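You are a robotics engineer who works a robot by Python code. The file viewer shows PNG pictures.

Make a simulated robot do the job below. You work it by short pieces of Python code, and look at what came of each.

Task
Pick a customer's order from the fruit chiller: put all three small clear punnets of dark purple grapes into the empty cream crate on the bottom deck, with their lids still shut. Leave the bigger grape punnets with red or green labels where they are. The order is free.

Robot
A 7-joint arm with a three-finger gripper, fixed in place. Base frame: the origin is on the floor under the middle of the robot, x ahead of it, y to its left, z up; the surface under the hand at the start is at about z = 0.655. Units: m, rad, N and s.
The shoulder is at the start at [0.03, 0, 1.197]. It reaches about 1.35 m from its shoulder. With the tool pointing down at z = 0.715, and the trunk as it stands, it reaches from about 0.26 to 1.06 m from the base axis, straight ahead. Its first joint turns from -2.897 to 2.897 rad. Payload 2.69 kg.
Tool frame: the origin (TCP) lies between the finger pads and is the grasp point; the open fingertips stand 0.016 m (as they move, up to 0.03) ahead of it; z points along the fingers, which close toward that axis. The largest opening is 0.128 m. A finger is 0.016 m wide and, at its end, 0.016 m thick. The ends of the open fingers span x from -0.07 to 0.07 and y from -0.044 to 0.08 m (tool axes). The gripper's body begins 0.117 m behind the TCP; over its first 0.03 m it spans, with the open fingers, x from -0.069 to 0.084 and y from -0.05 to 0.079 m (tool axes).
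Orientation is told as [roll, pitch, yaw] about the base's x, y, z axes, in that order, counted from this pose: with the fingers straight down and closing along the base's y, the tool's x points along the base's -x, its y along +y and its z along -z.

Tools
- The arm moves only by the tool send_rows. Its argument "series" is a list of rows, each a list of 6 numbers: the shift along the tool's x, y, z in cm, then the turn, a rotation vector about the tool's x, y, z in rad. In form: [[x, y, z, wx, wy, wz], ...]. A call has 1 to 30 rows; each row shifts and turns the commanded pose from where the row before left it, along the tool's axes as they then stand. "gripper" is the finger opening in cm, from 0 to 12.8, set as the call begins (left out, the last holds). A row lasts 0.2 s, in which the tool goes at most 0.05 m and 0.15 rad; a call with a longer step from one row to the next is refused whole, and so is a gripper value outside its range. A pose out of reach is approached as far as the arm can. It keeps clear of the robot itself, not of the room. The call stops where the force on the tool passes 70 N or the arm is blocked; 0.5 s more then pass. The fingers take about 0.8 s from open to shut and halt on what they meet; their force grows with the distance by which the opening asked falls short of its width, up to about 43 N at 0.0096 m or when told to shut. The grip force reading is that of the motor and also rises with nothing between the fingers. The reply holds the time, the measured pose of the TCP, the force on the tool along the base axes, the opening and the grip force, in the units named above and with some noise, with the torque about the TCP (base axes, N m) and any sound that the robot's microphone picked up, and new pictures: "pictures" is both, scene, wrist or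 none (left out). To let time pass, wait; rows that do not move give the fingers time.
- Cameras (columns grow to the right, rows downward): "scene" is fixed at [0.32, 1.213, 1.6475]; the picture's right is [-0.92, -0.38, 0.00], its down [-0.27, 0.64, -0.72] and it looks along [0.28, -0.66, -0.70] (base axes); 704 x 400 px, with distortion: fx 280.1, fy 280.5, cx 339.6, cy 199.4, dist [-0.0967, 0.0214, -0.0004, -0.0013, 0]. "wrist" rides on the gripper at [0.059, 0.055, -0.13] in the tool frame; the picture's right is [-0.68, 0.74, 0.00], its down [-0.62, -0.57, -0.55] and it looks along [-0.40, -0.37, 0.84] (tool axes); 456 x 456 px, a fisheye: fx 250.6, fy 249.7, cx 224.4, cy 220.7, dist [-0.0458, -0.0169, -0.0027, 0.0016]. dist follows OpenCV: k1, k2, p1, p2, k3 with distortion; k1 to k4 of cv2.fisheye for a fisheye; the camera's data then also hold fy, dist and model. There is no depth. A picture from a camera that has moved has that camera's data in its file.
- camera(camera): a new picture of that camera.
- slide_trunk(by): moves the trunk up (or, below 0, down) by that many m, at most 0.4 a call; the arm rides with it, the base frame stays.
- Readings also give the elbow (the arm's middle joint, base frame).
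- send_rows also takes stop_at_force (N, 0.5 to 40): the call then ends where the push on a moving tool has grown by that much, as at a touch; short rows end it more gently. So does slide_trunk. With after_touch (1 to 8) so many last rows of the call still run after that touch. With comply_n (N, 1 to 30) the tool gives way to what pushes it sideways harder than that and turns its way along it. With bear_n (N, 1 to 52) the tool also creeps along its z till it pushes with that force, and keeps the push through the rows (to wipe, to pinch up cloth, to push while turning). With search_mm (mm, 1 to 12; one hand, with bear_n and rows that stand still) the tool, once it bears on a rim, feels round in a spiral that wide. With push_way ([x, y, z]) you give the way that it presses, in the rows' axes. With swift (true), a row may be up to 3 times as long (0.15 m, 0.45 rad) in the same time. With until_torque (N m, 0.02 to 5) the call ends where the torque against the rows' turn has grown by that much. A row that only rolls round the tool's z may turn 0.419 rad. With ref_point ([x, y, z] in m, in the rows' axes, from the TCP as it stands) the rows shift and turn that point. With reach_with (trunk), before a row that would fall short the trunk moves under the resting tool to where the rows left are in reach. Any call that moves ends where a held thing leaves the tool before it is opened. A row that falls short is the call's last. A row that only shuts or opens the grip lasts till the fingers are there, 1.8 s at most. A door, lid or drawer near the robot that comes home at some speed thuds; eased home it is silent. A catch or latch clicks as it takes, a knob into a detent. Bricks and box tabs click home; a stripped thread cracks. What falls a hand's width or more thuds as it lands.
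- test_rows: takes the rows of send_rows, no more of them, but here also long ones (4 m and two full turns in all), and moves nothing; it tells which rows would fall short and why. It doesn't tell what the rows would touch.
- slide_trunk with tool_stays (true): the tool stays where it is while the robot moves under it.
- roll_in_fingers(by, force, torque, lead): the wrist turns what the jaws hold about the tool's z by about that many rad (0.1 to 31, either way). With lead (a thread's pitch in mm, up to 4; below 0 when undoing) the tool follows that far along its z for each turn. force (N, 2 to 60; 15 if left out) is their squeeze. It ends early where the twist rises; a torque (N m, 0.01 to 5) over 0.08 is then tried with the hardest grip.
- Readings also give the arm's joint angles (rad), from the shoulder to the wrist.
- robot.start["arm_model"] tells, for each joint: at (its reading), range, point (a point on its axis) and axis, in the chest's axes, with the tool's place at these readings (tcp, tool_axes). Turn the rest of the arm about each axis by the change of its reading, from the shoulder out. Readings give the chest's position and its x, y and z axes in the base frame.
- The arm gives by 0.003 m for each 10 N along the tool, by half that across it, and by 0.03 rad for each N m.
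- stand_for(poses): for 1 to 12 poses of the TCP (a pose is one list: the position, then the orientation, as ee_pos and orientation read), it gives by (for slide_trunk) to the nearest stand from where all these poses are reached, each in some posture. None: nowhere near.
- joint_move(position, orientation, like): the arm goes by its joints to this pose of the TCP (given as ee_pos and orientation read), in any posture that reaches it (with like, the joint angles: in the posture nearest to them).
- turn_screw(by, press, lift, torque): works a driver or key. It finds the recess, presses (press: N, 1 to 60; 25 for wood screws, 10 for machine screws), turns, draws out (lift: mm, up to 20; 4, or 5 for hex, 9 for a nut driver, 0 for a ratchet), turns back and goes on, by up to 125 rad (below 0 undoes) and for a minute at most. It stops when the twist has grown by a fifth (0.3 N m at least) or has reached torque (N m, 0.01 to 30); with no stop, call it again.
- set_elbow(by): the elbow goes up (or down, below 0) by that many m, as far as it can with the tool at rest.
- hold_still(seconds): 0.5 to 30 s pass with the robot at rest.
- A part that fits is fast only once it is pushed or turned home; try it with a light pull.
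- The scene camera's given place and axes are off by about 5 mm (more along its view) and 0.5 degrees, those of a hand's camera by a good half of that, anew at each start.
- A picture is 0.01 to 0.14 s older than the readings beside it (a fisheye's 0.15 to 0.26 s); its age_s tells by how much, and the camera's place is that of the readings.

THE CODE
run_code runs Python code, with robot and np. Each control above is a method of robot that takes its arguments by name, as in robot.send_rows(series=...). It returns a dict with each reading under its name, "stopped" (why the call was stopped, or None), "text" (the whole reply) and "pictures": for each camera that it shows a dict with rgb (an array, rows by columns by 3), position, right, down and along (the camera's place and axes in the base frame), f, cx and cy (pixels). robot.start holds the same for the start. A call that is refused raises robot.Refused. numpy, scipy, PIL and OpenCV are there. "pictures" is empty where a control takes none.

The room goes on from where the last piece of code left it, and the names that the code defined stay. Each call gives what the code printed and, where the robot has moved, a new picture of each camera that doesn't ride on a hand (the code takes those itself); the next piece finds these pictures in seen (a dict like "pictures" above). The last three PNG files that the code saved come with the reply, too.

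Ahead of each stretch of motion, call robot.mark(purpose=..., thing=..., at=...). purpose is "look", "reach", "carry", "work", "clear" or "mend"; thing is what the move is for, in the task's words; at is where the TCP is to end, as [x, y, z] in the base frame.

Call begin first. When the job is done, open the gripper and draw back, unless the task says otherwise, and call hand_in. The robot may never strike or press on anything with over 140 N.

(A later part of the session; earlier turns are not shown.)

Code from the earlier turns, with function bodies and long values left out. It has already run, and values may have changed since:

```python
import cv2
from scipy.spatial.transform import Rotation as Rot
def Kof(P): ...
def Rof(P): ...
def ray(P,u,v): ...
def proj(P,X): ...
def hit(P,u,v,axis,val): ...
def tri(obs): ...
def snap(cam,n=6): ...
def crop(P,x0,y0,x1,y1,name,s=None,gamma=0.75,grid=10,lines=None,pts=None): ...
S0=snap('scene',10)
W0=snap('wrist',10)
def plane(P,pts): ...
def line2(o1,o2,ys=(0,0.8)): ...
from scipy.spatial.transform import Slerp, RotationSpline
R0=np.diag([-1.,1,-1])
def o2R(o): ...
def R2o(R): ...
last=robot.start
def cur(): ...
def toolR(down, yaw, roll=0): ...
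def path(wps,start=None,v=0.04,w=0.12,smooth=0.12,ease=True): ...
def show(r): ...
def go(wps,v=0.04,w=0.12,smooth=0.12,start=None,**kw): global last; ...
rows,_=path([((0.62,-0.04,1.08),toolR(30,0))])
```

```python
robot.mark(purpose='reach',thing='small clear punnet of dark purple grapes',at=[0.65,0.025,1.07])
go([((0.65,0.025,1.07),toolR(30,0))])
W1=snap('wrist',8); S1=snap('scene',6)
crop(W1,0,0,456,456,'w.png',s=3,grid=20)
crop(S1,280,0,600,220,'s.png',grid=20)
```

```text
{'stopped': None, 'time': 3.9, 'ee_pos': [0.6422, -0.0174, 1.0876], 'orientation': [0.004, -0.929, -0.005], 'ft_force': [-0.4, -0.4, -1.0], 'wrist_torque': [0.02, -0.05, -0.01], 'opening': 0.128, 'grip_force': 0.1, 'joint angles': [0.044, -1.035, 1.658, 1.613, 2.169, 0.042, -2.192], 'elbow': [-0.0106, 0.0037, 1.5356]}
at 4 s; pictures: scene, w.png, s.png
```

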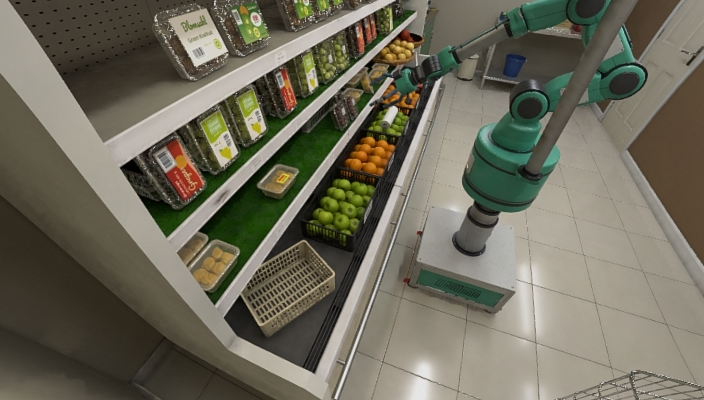

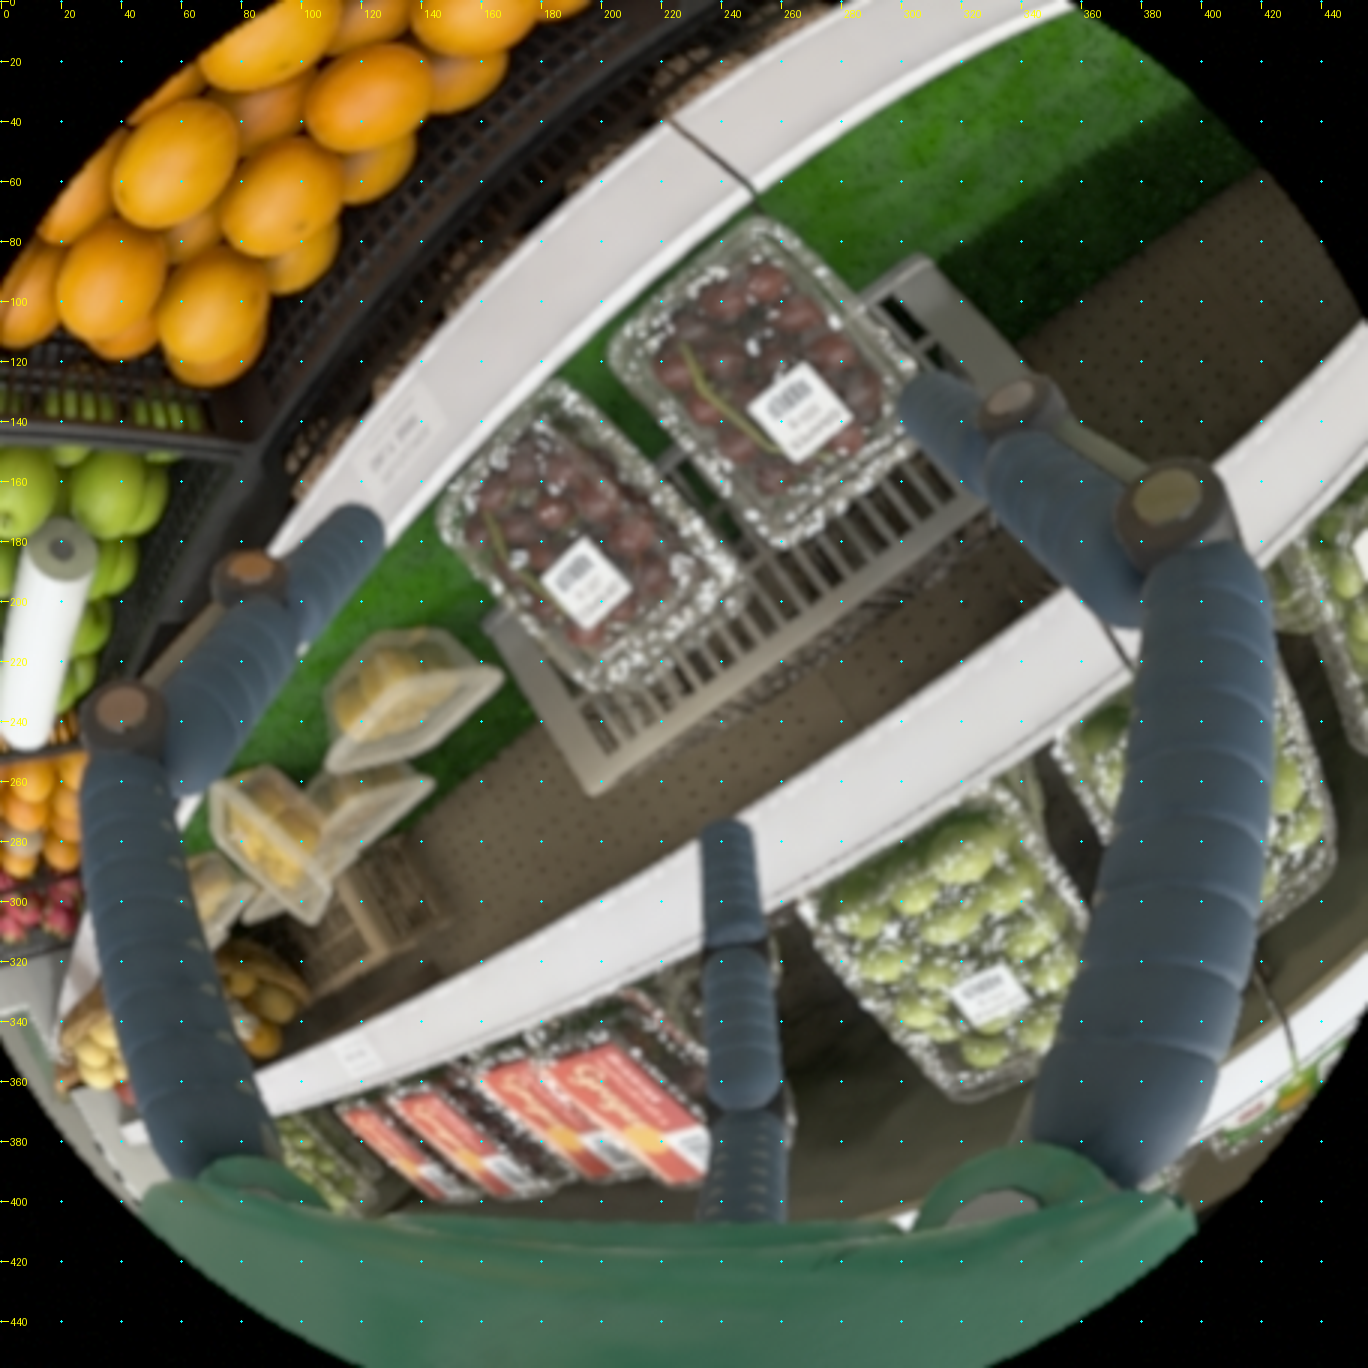

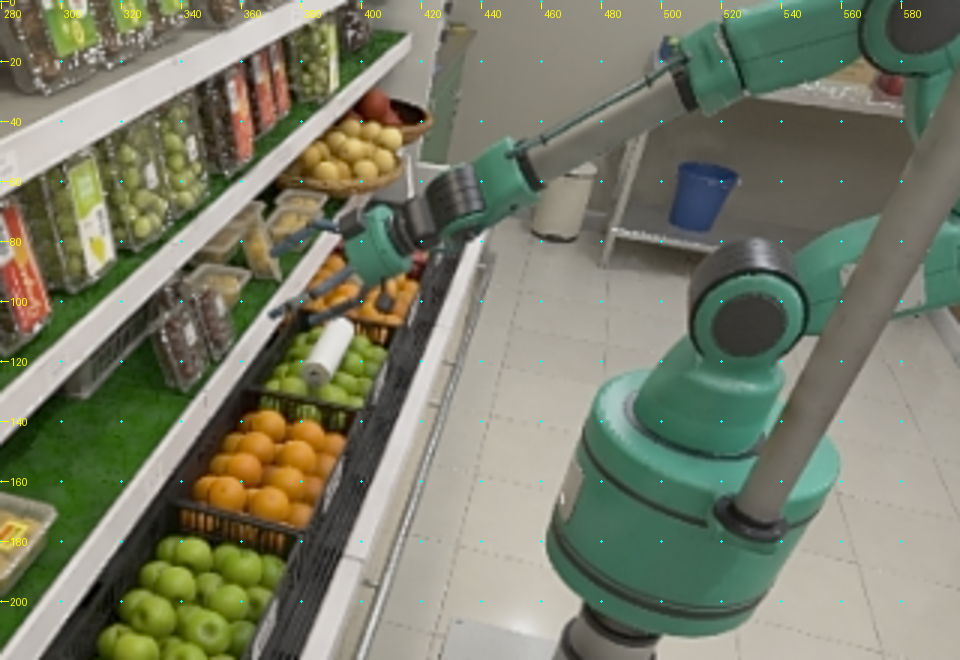

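```python
print(last['text'])
def rect(P,target,fov=50,n=1100,up=(0,0,1)):
    a=np.array(target,float)-P['position'];a/=np.linalg.norm(a)
    r=np.cross(a,up);r/=np.linalg.norm(r);d=np.cross(a,r)
    f=n/2/np.tan(np.radians(fov/2))
    u,v=np.meshgrid(np.arange(n),np.arange(n))
    D=a+((u-n/2)/f)[...,None]*r+((v-n/2)/f)[...,None]*d
    q=proj(P,D.reshape(-1,3)+P['position']).reshape(n,n,2).astype(np.float32)
    im=cv2.remap(P['rgb'],q[...,0],q[...,1],cv2.INTER_CUBIC)
    return dict(rgb=im,position=P['position'],right=r,down=d,along=a,f=f,fy=f,cx=n/2,cy=n/2,dist=np.zeros(5),model='radial')
def view(V,name,**kw):
    n=V['rgb'].shape[0]; crop(V,0,0,n,n,name,s=1,grid=50,**kw)
V1=rect(W1,(0.81,-0.03,1.0),65); view(V1,'w.png')
V0=rect(W0,(0.82,-0.06,1.0),40); view(V0,'w0.png')
VS=rect(S0,(0.82,0.0,1.0),20); view(VS,'s.png')
print('labA',tri([(S0,342.8,111),(W0,442.5,108),(W1,266.3,137)]))
print('labB',tri([(S0,353,101.5),(W0,413,131),(W1,194.5,194)]))
```

```text
time: 3.9
ee_pos: [0.6422, -0.0174, 1.0876]
orientation: [0.004, -0.929, -0.005]
ft_force: [-0.4, -0.4, -1.0]
wrist_torque: [0.02, -0.05, -0.01]
opening: 0.128
grip_force: 0.1
joint angles: [0.044, -1.035, 1.658, 1.613, 2.169, 0.042, -2.192]
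elbow: [-0.0106, 0.0037, 1.5356]
out of reach, approached as far as the arm can: row 11 (row 11: joint 3 at its end (1 is at the shoulder); short by 0.028 m and 0.07 rad)
joints allow a turn about the tool's z of: [5.76, -1.047]
trunk travel left (down, up): [-0.144, 0.206]
chest position: [0.0001, -0.0002, 1.1954]
chest axes: [[1.0, -0.0001, 0.0], [0.0001, 1.0, 0.0], [0.0, 0.0, 1.0]]
labA (array([0.7969, 0.0265, 1.0091]), [array([ 0.1, -0.3]), array([-0.2,  0.3]), array([ 0.4, -1.4])])
labB (array([ 0.7877, -0.0917,  1.0097]), [array([ 0.1, -0.2]), array([-0.4,  0.1]), array([ 0.7, -1. ])])
at 4 s; pictures: w.png, w0.png, s.png
```

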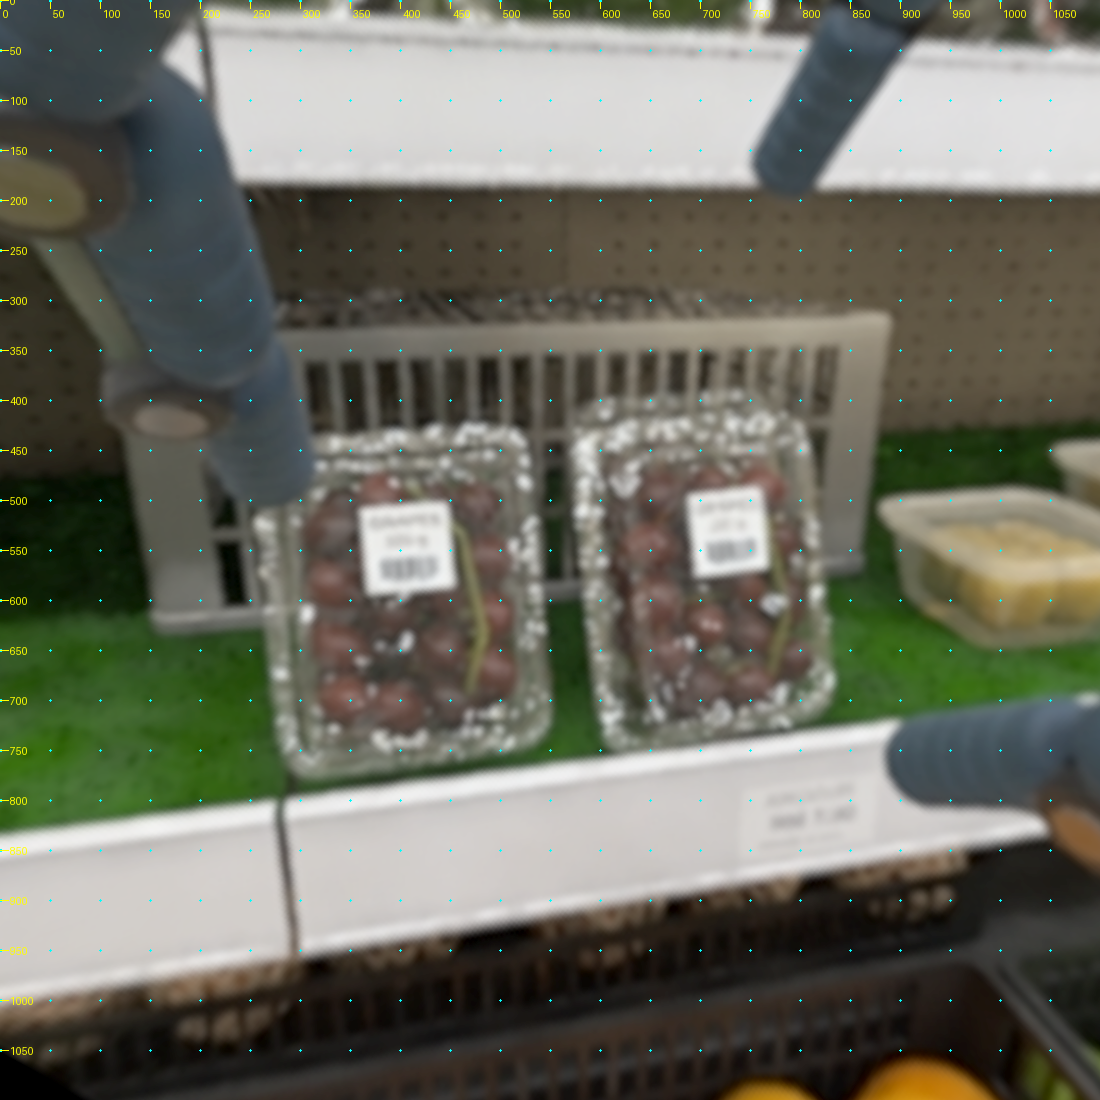

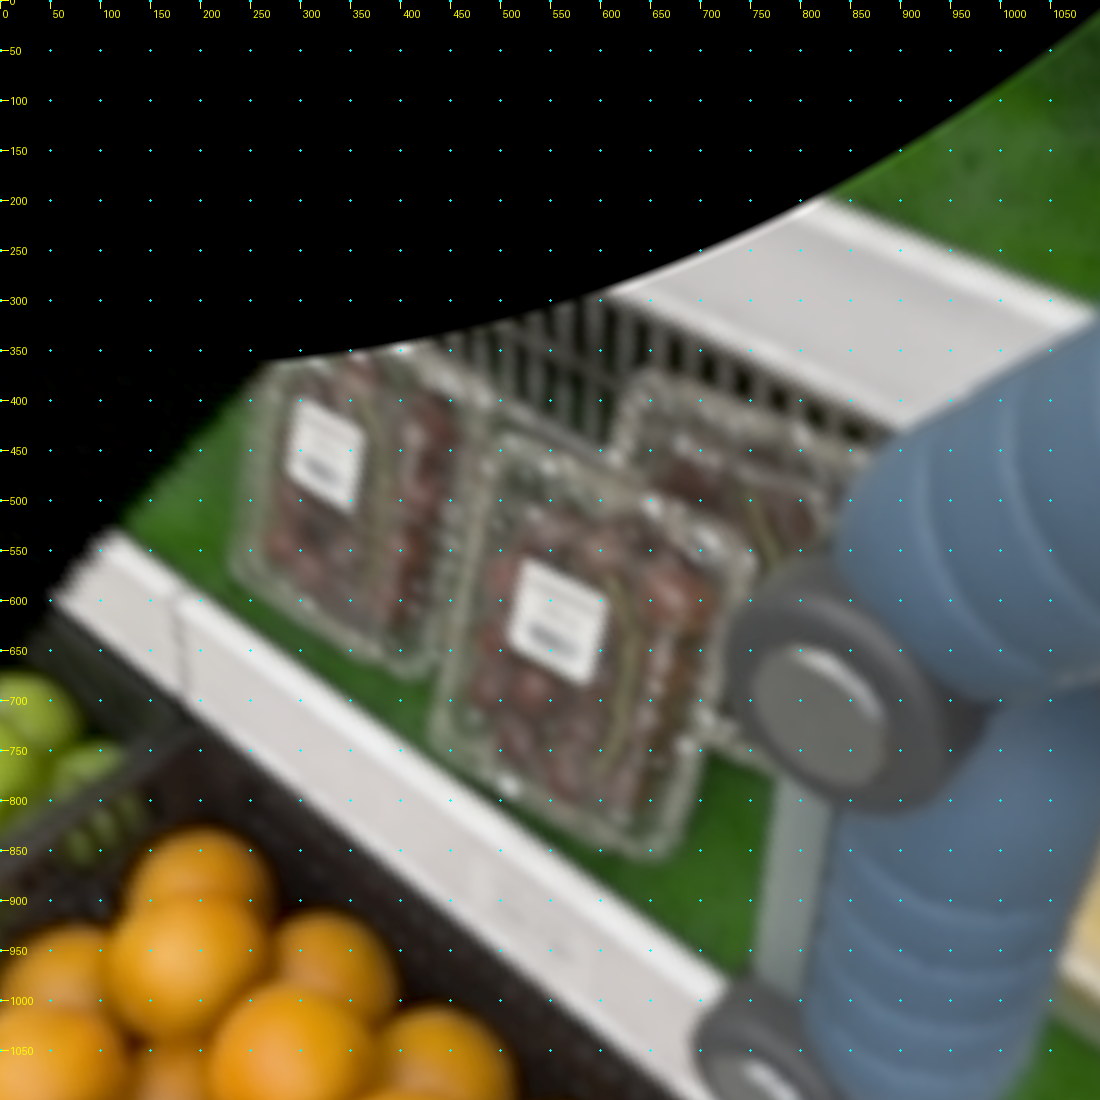

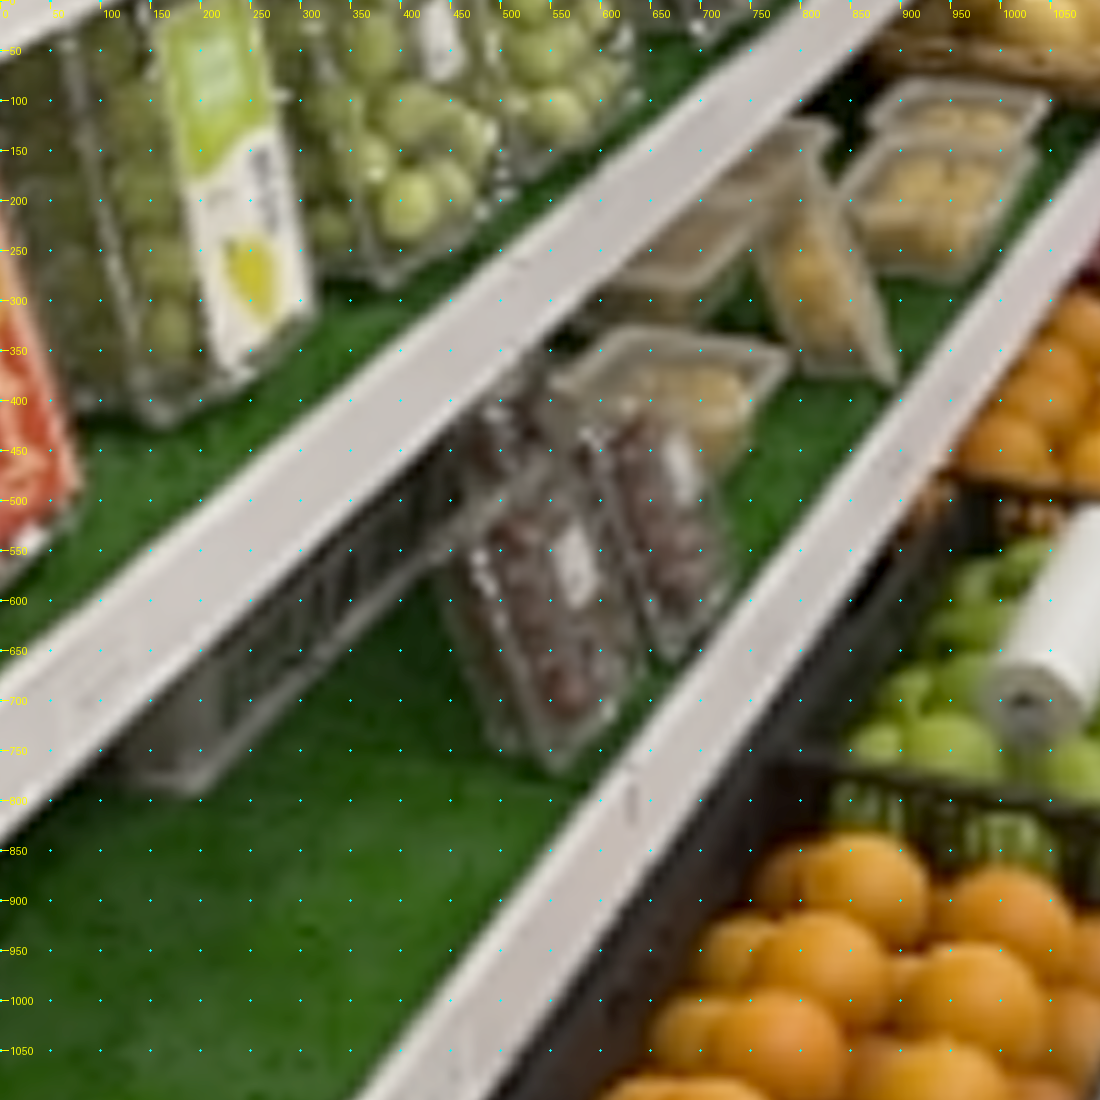

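```python
def pr(n,o): 
    X,e=tri(o); print(n,X,e); return X
pr('rail1 top back',[(V1,279,797),(V0,178,587)])
pr('rail1 top front',[(V1,280,815),(V0,171,606)])
pr('rail1 bottom',[(V1,298,955),(V0,186,708)])
print('rail2 bottom',line2((V1,[(250,186),(650,189),(1090,193)]),(V0,[(607,291),(750,360),(905,432)]),ys=(-0.1,0.05))[0])
print('rail2 top',line2((V1,[(350,15),(650,30),(1090,50)]),(V0,[(828,195),(960,250),(1095,305)]),ys=(-0.1,0.05))[0])
print('rail1 top',line2((V1,[(0,835),(500,768),(890,720)]),(V0,[(108,530),(400,745),(720,975)]),ys=(-0.1,0.05))[0])
print('grey foot',line2((V1,[(155,633),(560,600),(865,572)]),(VS,[(205,795),(330,665),(440,555)]),ys=(-0.1,0.05,0.2))[0])
pr('grey corner',[(V1,155,633),(VS,200,795)])
for n,a,b in [('A lab tl',(360,505),(301,399)),('A lab tr',(449,500),(365,428)),('A lab br',(456,588),(352,513)),('A lab bl',(367,595),(286,473)),
 ('B lab tl',(687,490),(525,558)),('B lab tr',(764,486),(609,596)),('B lab br',(771,570),(593,686)),('B lab bl',(695,577),(507,640)),
 ('A bl',(281,787),(225,578)),('A br',(555,753),(425,695)),('A tr',(528,420),(490,385)),
 ('B bl',(600,757),(425,755)),('B br',(840,722),(672,880)),('B tl',(568,420),(492,418)),('B tr',(806,408),(762,545))]:
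    pr(n,[(V1,*a),(V0,*b)])
V1b=rect(W1,(0.81,-0.03,0.99),40); view(V1b,'w.png')
```

```text
rail1 top back [0.752  0.0733 0.9444] [array([-1. , -1.3]), array([0.2, 1.4])]
rail1 top front [0.7469 0.0725 0.94  ] [array([1.1, 1.5]), array([-0.2, -1.5])]
rail1 bottom [0.7423 0.0717 0.8851] [array([2.2, 3.3]), array([ 0.1, -3.2])]
rail2 bottom [array([ 0.8038, -0.1   ,  1.1292]), array([0.8023, 0.05  , 1.1291])]
rail2 top [array([ 0.8122, -0.1   ,  1.1776]), array([0.8133, 0.05  , 1.1777])]
rail1 top [array([ 0.7578, -0.1   ,  0.9395]), array([0.7567, 0.05  , 0.9402])]
grey foot [array([ 0.9294, -0.1   ,  0.9245]), array([0.9266, 0.05  , 0.9264]), array([0.9238, 0.2   , 0.9283])]
grey corner [0.9307 0.1479 0.9242] [array([-0.6,  2.1]), array([-0.7, -2.3])]
A lab tl [0.7987 0.0404 1.0267] [array([-0.2, -0.2]), array([0.1, 0.3])]
A lab tr [0.8016 0.0097 1.0265] [array([-2.1, -2.7]), array([0.8, 3.4])]
A lab br [0.7906 0.009  0.9958] [array([-0.3, -0.3]), array([0.1, 0.4])]
A lab bl [0.7876 0.0408 0.9979] [array([-1.4, -1.8]), array([0.5, 2.1])]
B lab tl [ 0.7895 -0.0765  1.0276] [array([-0.8, -1. ]), array([0.2, 1.5])]
B lab tr [ 0.7934 -0.108   1.0269] [array([-2.7, -3.3]), array([0.3, 5.1])]
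B lab br [ 0.7842 -0.11    0.9955] [array([-1.4, -1.7]), array([0. , 2.6])]
B lab bl [ 0.7794 -0.0772  0.9976] [array([-1.6, -2. ]), array([0.1, 2.8])]
A bl [0.7747 0.0753 0.932 ] [array([-0.2, -0.2]), array([0. , 0.2])]
A br [ 0.7868 -0.026   0.9248] [array([-2.2, -2.9]), array([-0. ,  3.7])]
A tr [ 0.829  -0.0251  1.0478] [array([-1.1, -1.4]), array([0.5, 1.9])]
B bl [ 0.7701 -0.043   0.9266] [array([6.4, 8.1]), array([  0.3, -10.5])]
B br [ 0.7835 -0.1474  0.9245] [array([-2.2, -2.5]), array([-0.4,  3.9])]
B tl [ 0.8157 -0.0383  1.0493] [array([0.2, 0.2]), array([-0.1, -0.3])]
B tr [ 0.8252 -0.1406  1.048 ] [array([-0.6, -0.8]), array([0.1, 1.3])]
at 4 s; pictures: w.png
```

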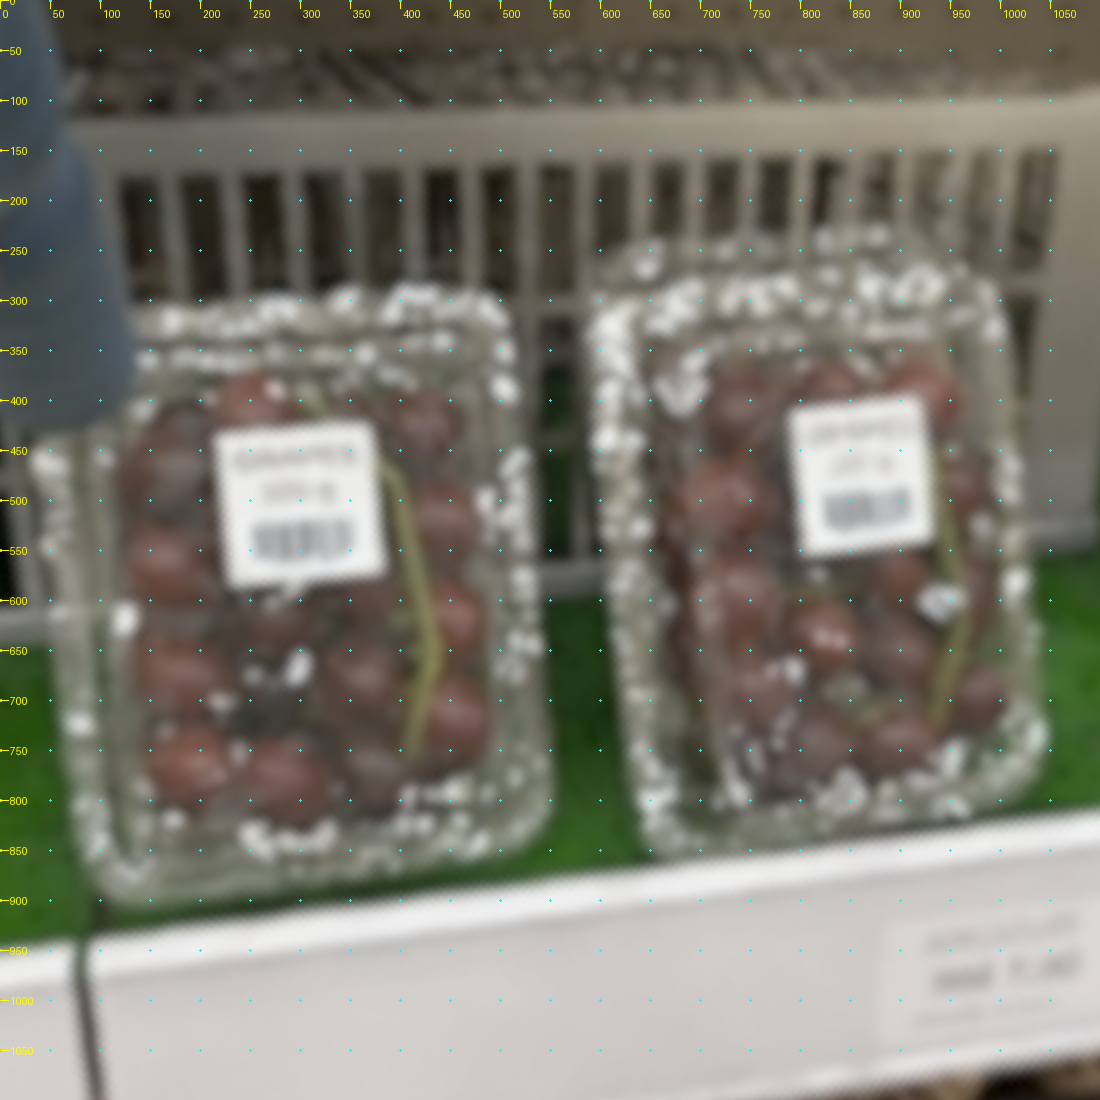

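```python
print('C tl',hit(V0,630,362,2,1.048),'C top edge',hit(V0,870,445,2,1.048),'B tl',hit(V0,492,418,2,1.048), hit(V0,762,545,2,1.048))
print('A base corner',hit(VS,497,750,2,0.925),'A flange',hit(VS,555,775,2,0.925))
print('C top',line2((V1b,[(640,240),(760,232),(890,226)]),(V0,[(655,368),(760,402),(870,445)]),ys=(-0.13,-0.05))[0])
print('C low',hit(V0,700,735,2,0.925),hit(V0,770,775,2,0.925))
def pframe(yaw,lean):
    # columns: w (to +y), u (up the long side), n (lid normal)
    Rz=Rot.from_euler('z',yaw,degrees=True).as_matrix(); l=np.radians(lean)
    return Rz@np.array([[0,1,0],[np.sin(l),0,np.cos(l)],[-np.cos(l),0,np.sin(l)]]).T
def ring(c,F,a,b,h,col,r=0.01):
    pts=[]
    for (sx,sy,a0) in [(1,1,0),(-1,1,90),(-1,-1,180),(1,-1,270)]:
        for t in np.radians(a0+np.array([0,30,60,90])):
            pts.append(np.array(c)+F@[sx*(a-r)+r*np.cos(t),sy*(b-r)+r*np.sin(t),h])
    return [(pts[i],pts[(i+1)%16],col) for i in range(16)]
def pmodel(c,F,hb=0.036):
    return ring(c,F,.05,.065,0,'red')+ring(c,F,.039,.054,0.015,'yellow')+ring(c,F,.037,.052,-hb,'cyan')
FA=pframe(6,19.5);FB=pframe(6,19.5);FC=pframe(0,19.5)
cA=np.array([0.802,0.025,0.987]);cB=np.array([0.797,-0.092,0.987]);cC=np.array([0.865,-0.10,0.987])
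L=pmodel(cA,FA)+pmodel(cB,FB)+pmodel(cC,FC)
view(V0,'w0.png',lines=L);view(V1b,'w.png',lines=L);VS=rect(S0,(0.82,-0.02,1.0),12);view(VS,'s.png',lines=L)
```

```text
C tl [ 0.8712 -0.0517  1.048 ] C top edge [ 0.8876 -0.1386  1.048 ] B tl [ 0.8168 -0.0372  1.048 ] [ 0.8256 -0.1402  1.048 ]
A base corner [0.8208 0.0624 0.925 ] A flange [0.7873 0.0733 0.925 ]
C top [array([ 0.8926, -0.13  ,  1.0433]), array([ 0.8763, -0.05  ,  1.0454])]
C low [ 0.8416 -0.1151  0.925 ] [ 0.8435 -0.1454  0.925 ]
at 4 s; pictures: w0.png, w.png, s.png
```

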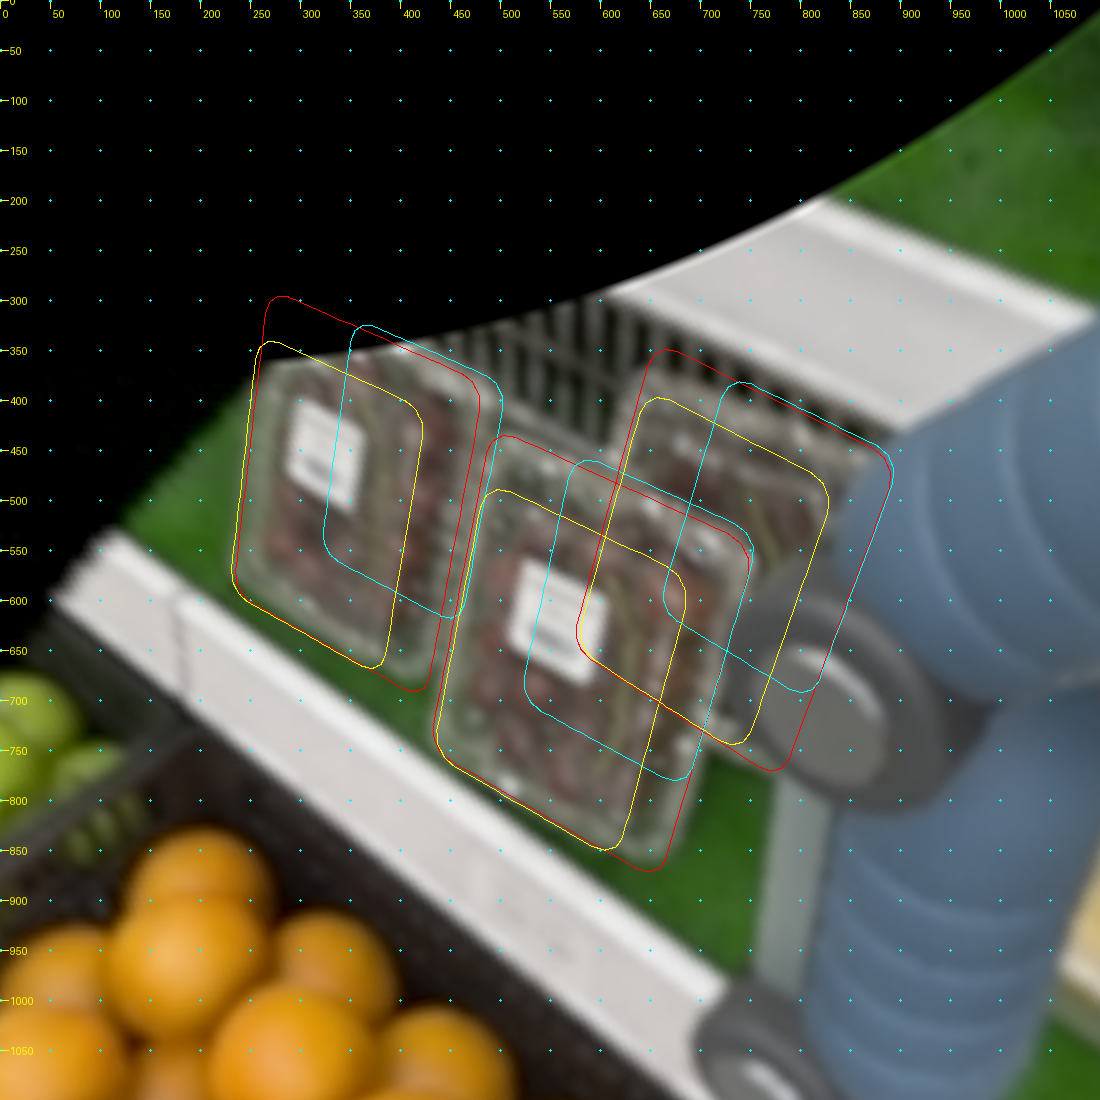

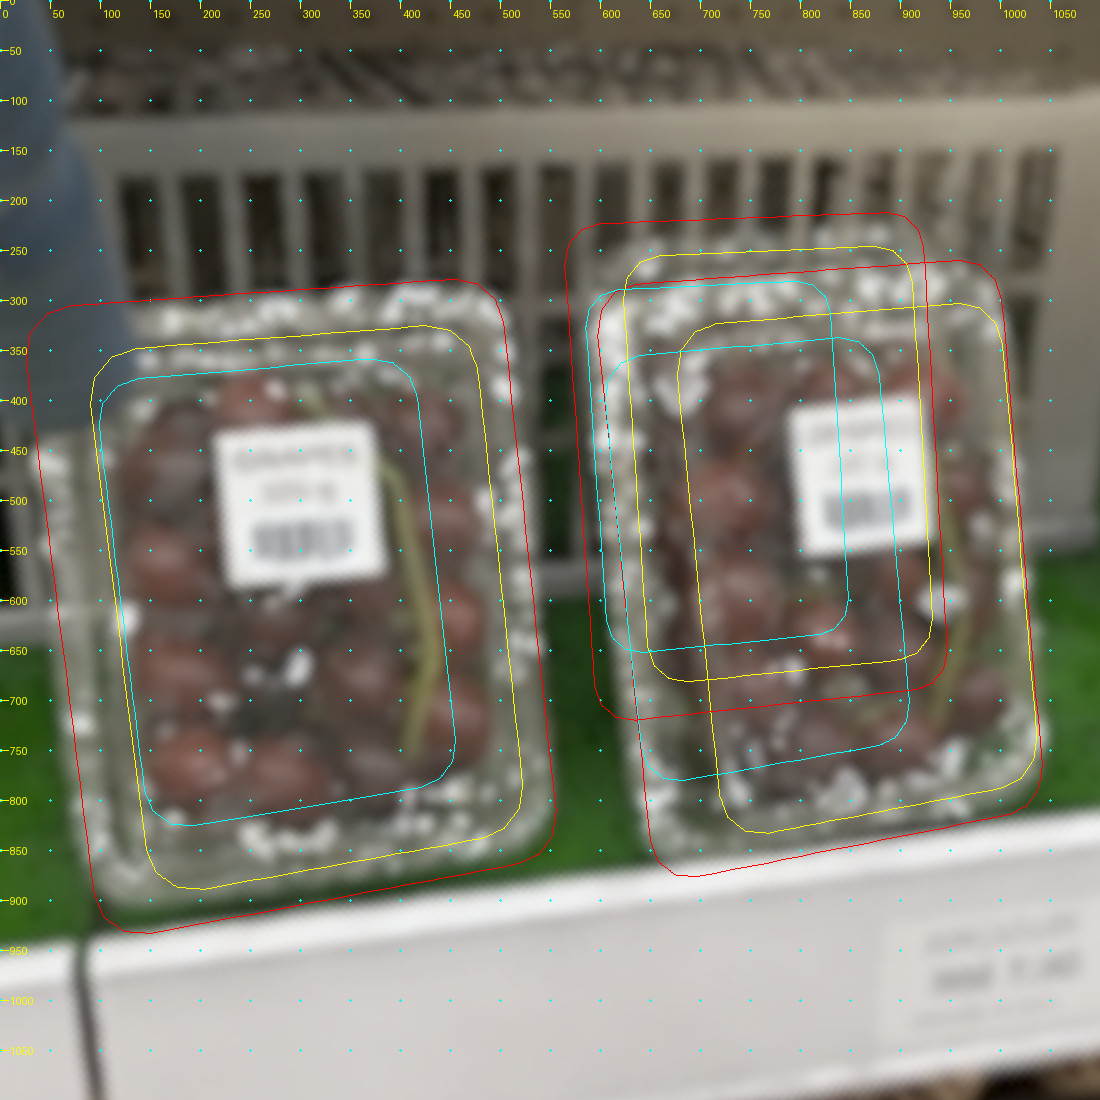

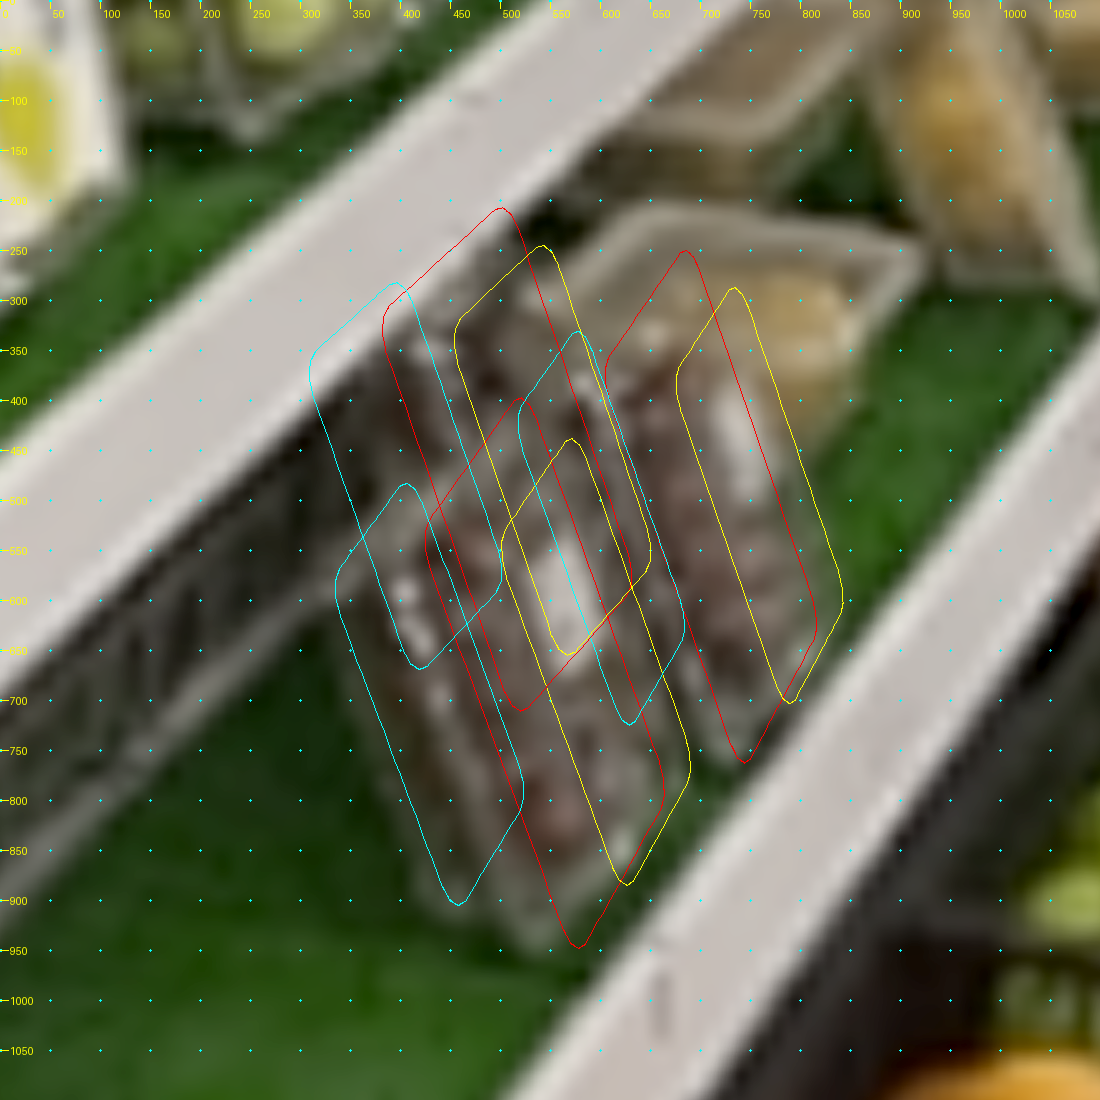

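```python
VC=rect(S0,(0.70,0.78,0.70),30); view(VC,'s.png',gamma=0.6)
VH=rect(S1,(0.5,-0.02,1.18),22); 
p,R=cur()
def circ(p,R,z,r,col='red'):
    t=np.linspace(0,2*np.pi,17); q=[p+R@[r*np.cos(a),r*np.sin(a),z] for a in t]; return [(q[i],q[i+1],col) for i in range(16)]
L=circ(p,R,-0.117,0.05)+circ(p,R,-0.18,0.05)+circ(p,R,-0.28,0.05,'yellow')
for a in np.radians([90,210,330]):
    e=np.array([np.cos(a),np.sin(a),0]); L.append((p+R@(e*0.072+[0,0,0.016]),p+R@(e*0.072+[0,0,-0.06]),'cyan'))
view(VH,'s2.png',lines=L)
crop(W1,0,0,456,456,'w.png',s=3,grid=20,lines=L[-3:])
# finger features in the tool frame (finger at +y lies in plane x=0)
WT=dict(W1); WT['position']=R.T@(W1['position']-p)
for k in ['right','down','along']: WT[k]=R.T@W1[k]
print(WT['position'])
for n,(u,v) in dict(tip=(310,134),k2=(340,148),k1=(388,190),base=(372,385),inner=(327,172),k2cap=(337,132),k1cap=(389,165)).items(): print(n,hit(WT,u,v,0,0))
a=hit(S0,352.5,235,2,0.757); print(a,[hit(S0,350.5,251,2,z) for z in (0.62,0.64,0.655,0.67)])
```

```text
[ 0.0586  0.0547 -0.1288]
tip [0.     0.0715 0.0155]
k2 [ 0.      0.0757 -0.0217]
k1 [-0.      0.0753 -0.0657]
base [ 0.      0.0447 -0.1187]
inner [ 0.      0.0624 -0.032 ]
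k2cap [ 0.      0.0826 -0.0055]
k1cap [ 0.      0.0836 -0.0554]
[0.5446 0.5388 0.757 ] [array([0.5553, 0.5228, 0.62  ]), array([0.5507, 0.5363, 0.64  ]), array([0.5473, 0.5463, 0.655 ]), array([0.5438, 0.5564, 0.67  ])]
at 4 s; pictures: s.png, s2.png, w.png
```

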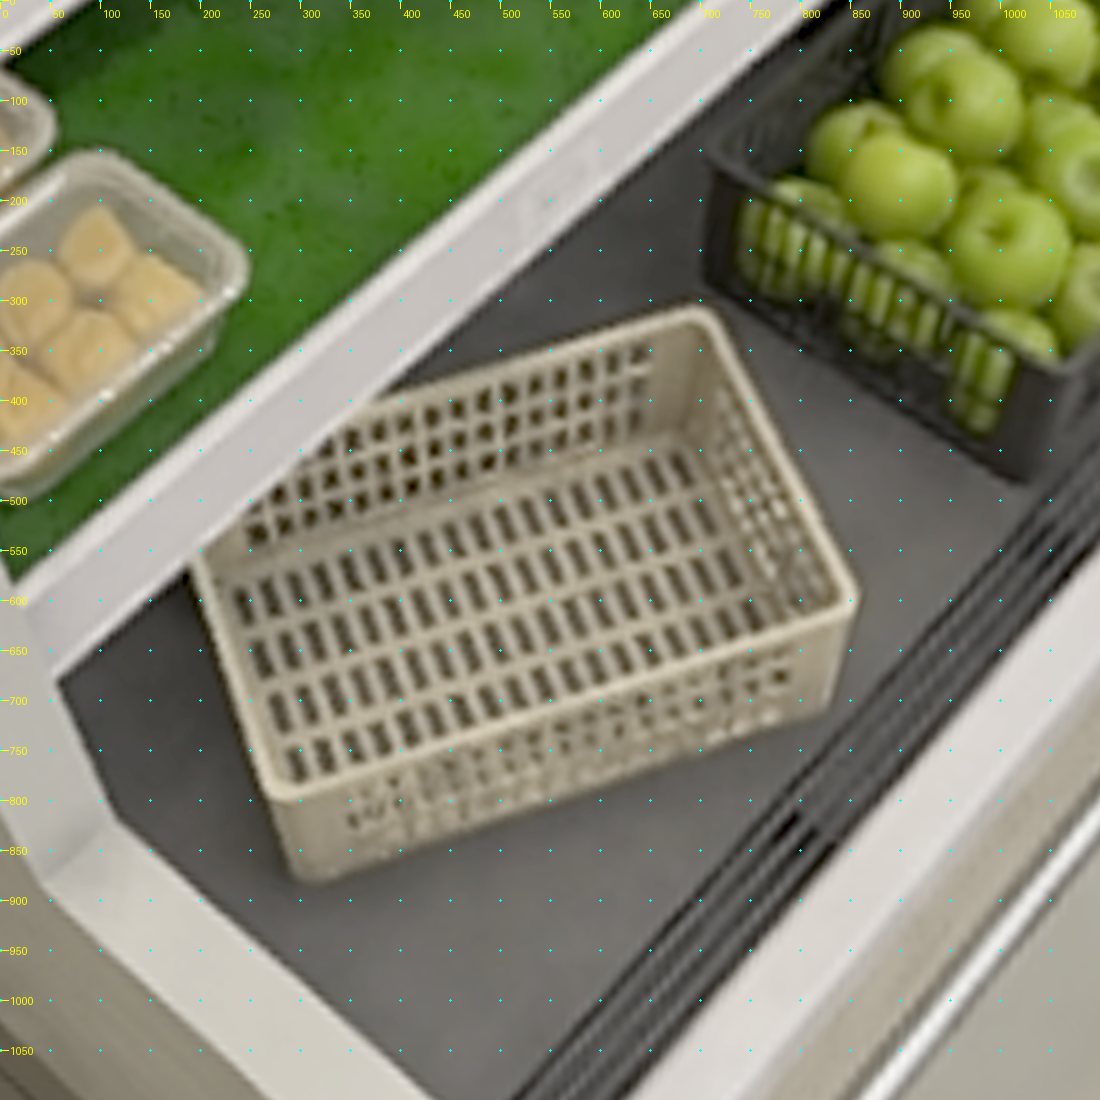

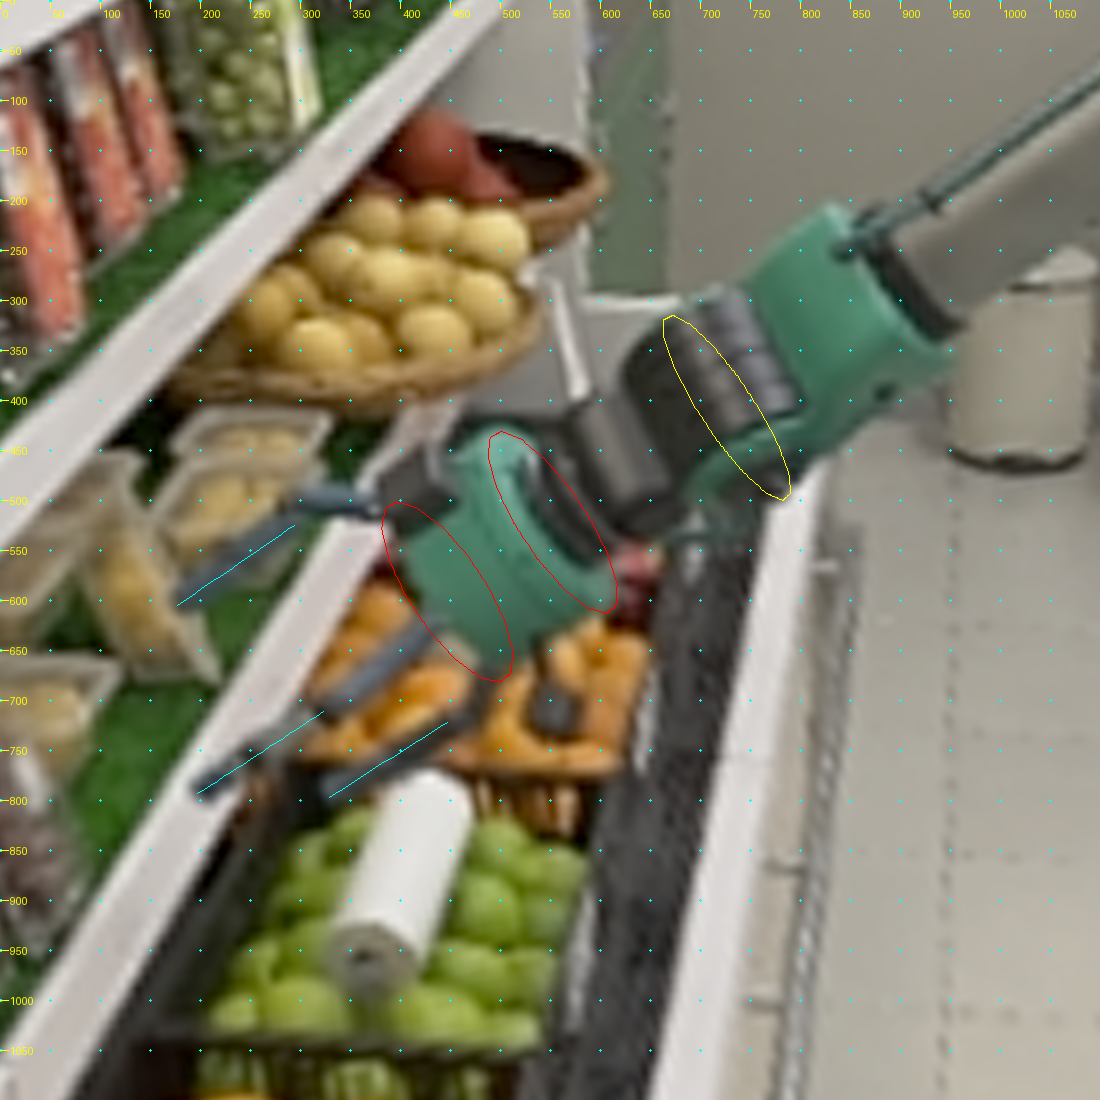

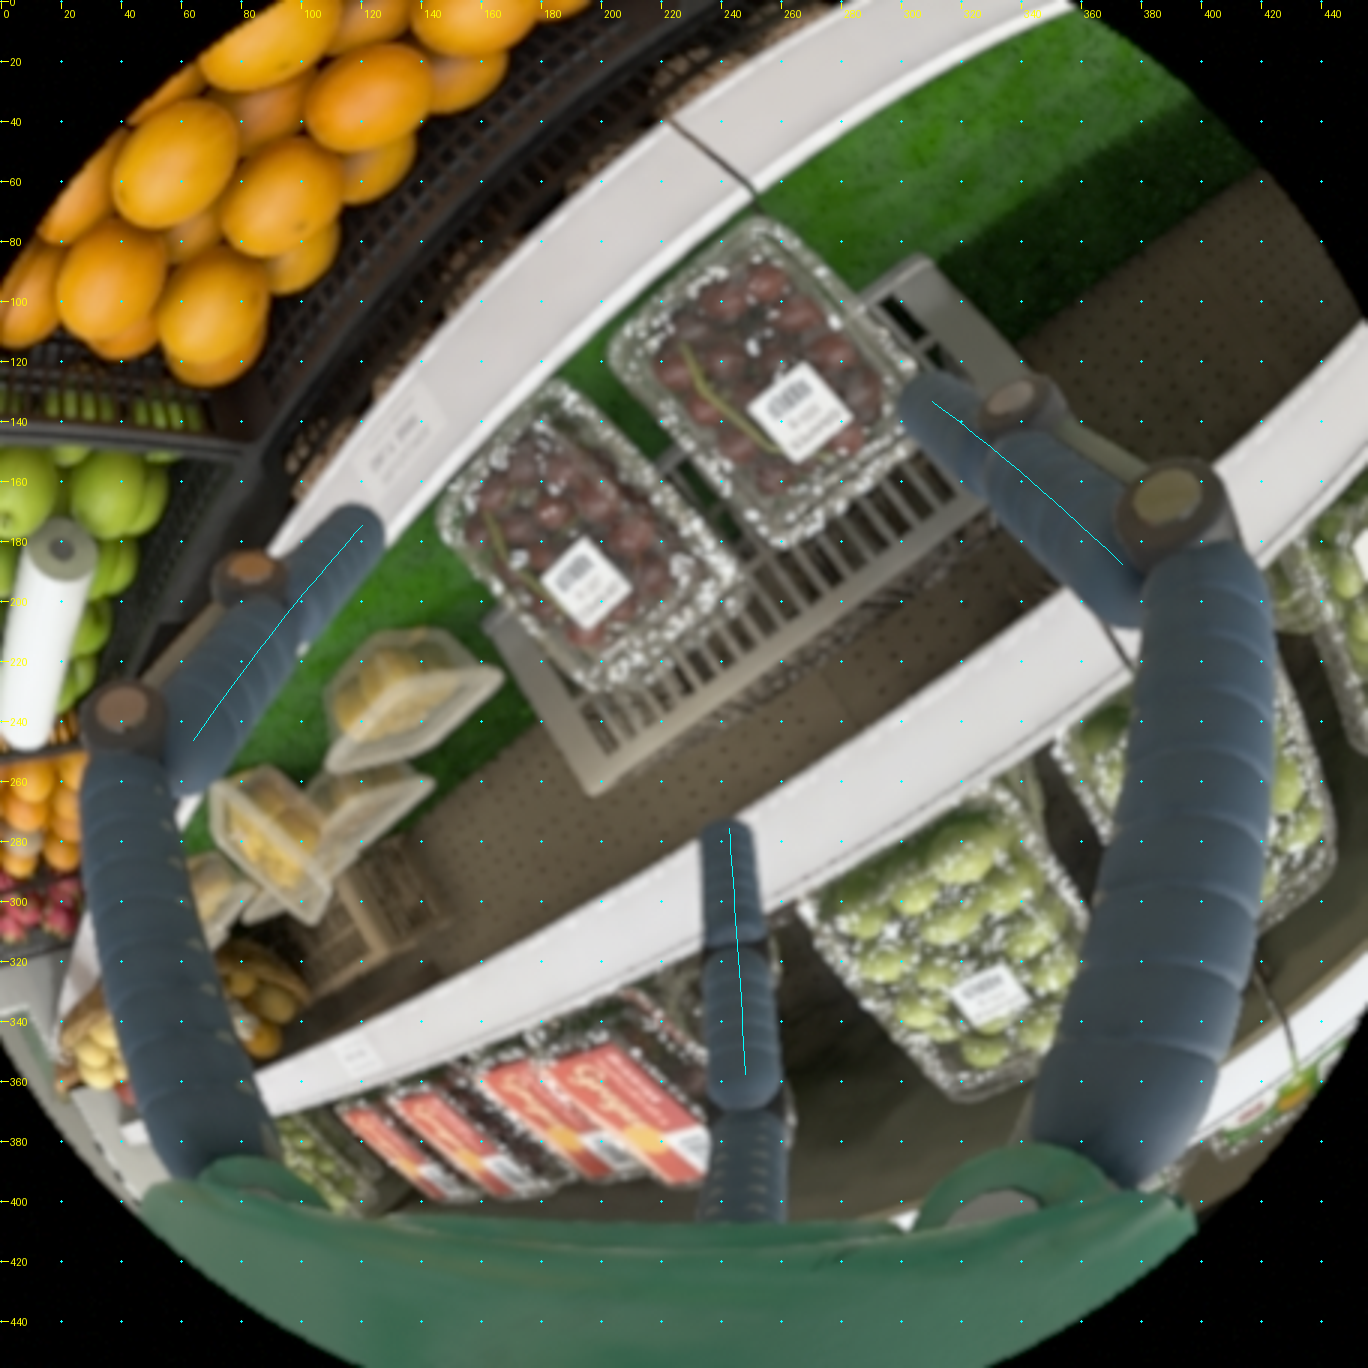

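```python
from scipy.optimize import least_squares
def crate_pts(x,z0):
    cx,cy,a,Lh,Wh,H,t=x; s=np.array([np.cos(a),np.sin(a),0]); q=np.array([-np.sin(a),np.cos(a),0]); c=np.array([cx,cy,z0])
    top=[c+i*Lh*s+j*Wh*q+[0,0,H] for i,j in [(1,1),(-1,1),(-1,-1),(1,-1)]]
    bot=[c+i*(Lh-t)*s+j*(Wh-t)*q for i,j in [(1,1),(-1,1),(-1,-1),(1,-1)]]
    return top,bot
for z0 in (0.64,0.655):
    def res(x):
        top,bot=crate_pts(x,z0)
        return (proj(VC,top[:3]+bot[:3])-np.array([(270,808),(865,605),(710,298),(297,893),(828,710),(688,440)])).ravel()
    o=least_squares(res,[0.7,0.8,1.09,0.155,0.1,0.09,0.005]); print(z0,o.x,np.degrees(o.x[2]),o.fun)
AM=robot.start['arm_model']; 
AT=np.array(AM['at']);PT=np.array(AM['point']);AX=np.array(AM['axis']);RG=np.array(AM['range'])
def fk(q,cz=None):
    if cz is None: cz=last['chest position'][2]
    R=np.eye(3);t=np.array([0,0,cz]);pts=[];axs=[]
    for i in range(7):
        pts.append(R@PT[i]+t);axs.append(R@AX[i])
        Ri=Rot.from_rotvec(AX[i]/np.linalg.norm(AX[i])*(q[i]-AT[i])).as_matrix()
        t=t+R@(PT[i]-Ri@PT[i]);R=R@Ri
    return R@np.array(AM['tcp'])+t,R@np.array(AM['tool_axes']).T,np.array(pts),np.array(axs)
print(fk(last['joint angles'])[:2],cur())
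def ik(p,R,q0,cz=None):
    q0=np.clip(q0,RG[:,0]+1e-4,RG[:,1]-1e-4)
    def res(q):
        a,B,_,_=fk(q,cz); return np.r_[(a-p)*10,Rot.from_matrix(B@R.T).as_rotvec()*2,0.01*(q-q0)]
    o=least_squares(res,q0,bounds=(RG[:,0],RG[:,1])); return o.x,np.linalg.norm(o.fun[:6])
```

```text
0.64 [0.6984 0.8175 1.081  0.1552 0.1017 0.1229 0.0047] 61.93892454798514 [-3.33   -1.0854  2.3915 -0.9695 -2.4844  2.7097  3.512   0.5911 -1.5837
  1.1635  1.7839 -2.3549]
0.655 [0.6927 0.8234 1.081  0.1529 0.1002 0.1211 0.0046] 61.93892452316604 [-3.33   -1.0854  2.3915 -0.9695 -2.4844  2.7097  3.512   0.5911 -1.5837
  1.1635  1.7839 -2.3549]
(array([ 0.6425, -0.0171,  1.088 ]), array([[-0.5978,  0.0027,  0.8017],
       [ 0.0037,  1.    , -0.0006],
       [-0.8016,  0.0026, -0.5978]])) (array([ 0.6422, -0.0174,  1.0876]), array([[-0.5986,  0.0018,  0.801 ],
       [ 0.003 ,  1.    , -0.    ],
       [-0.801 ,  0.0024, -0.5986]]))
at 4 s; pictures: none, as the robot has not moved
```

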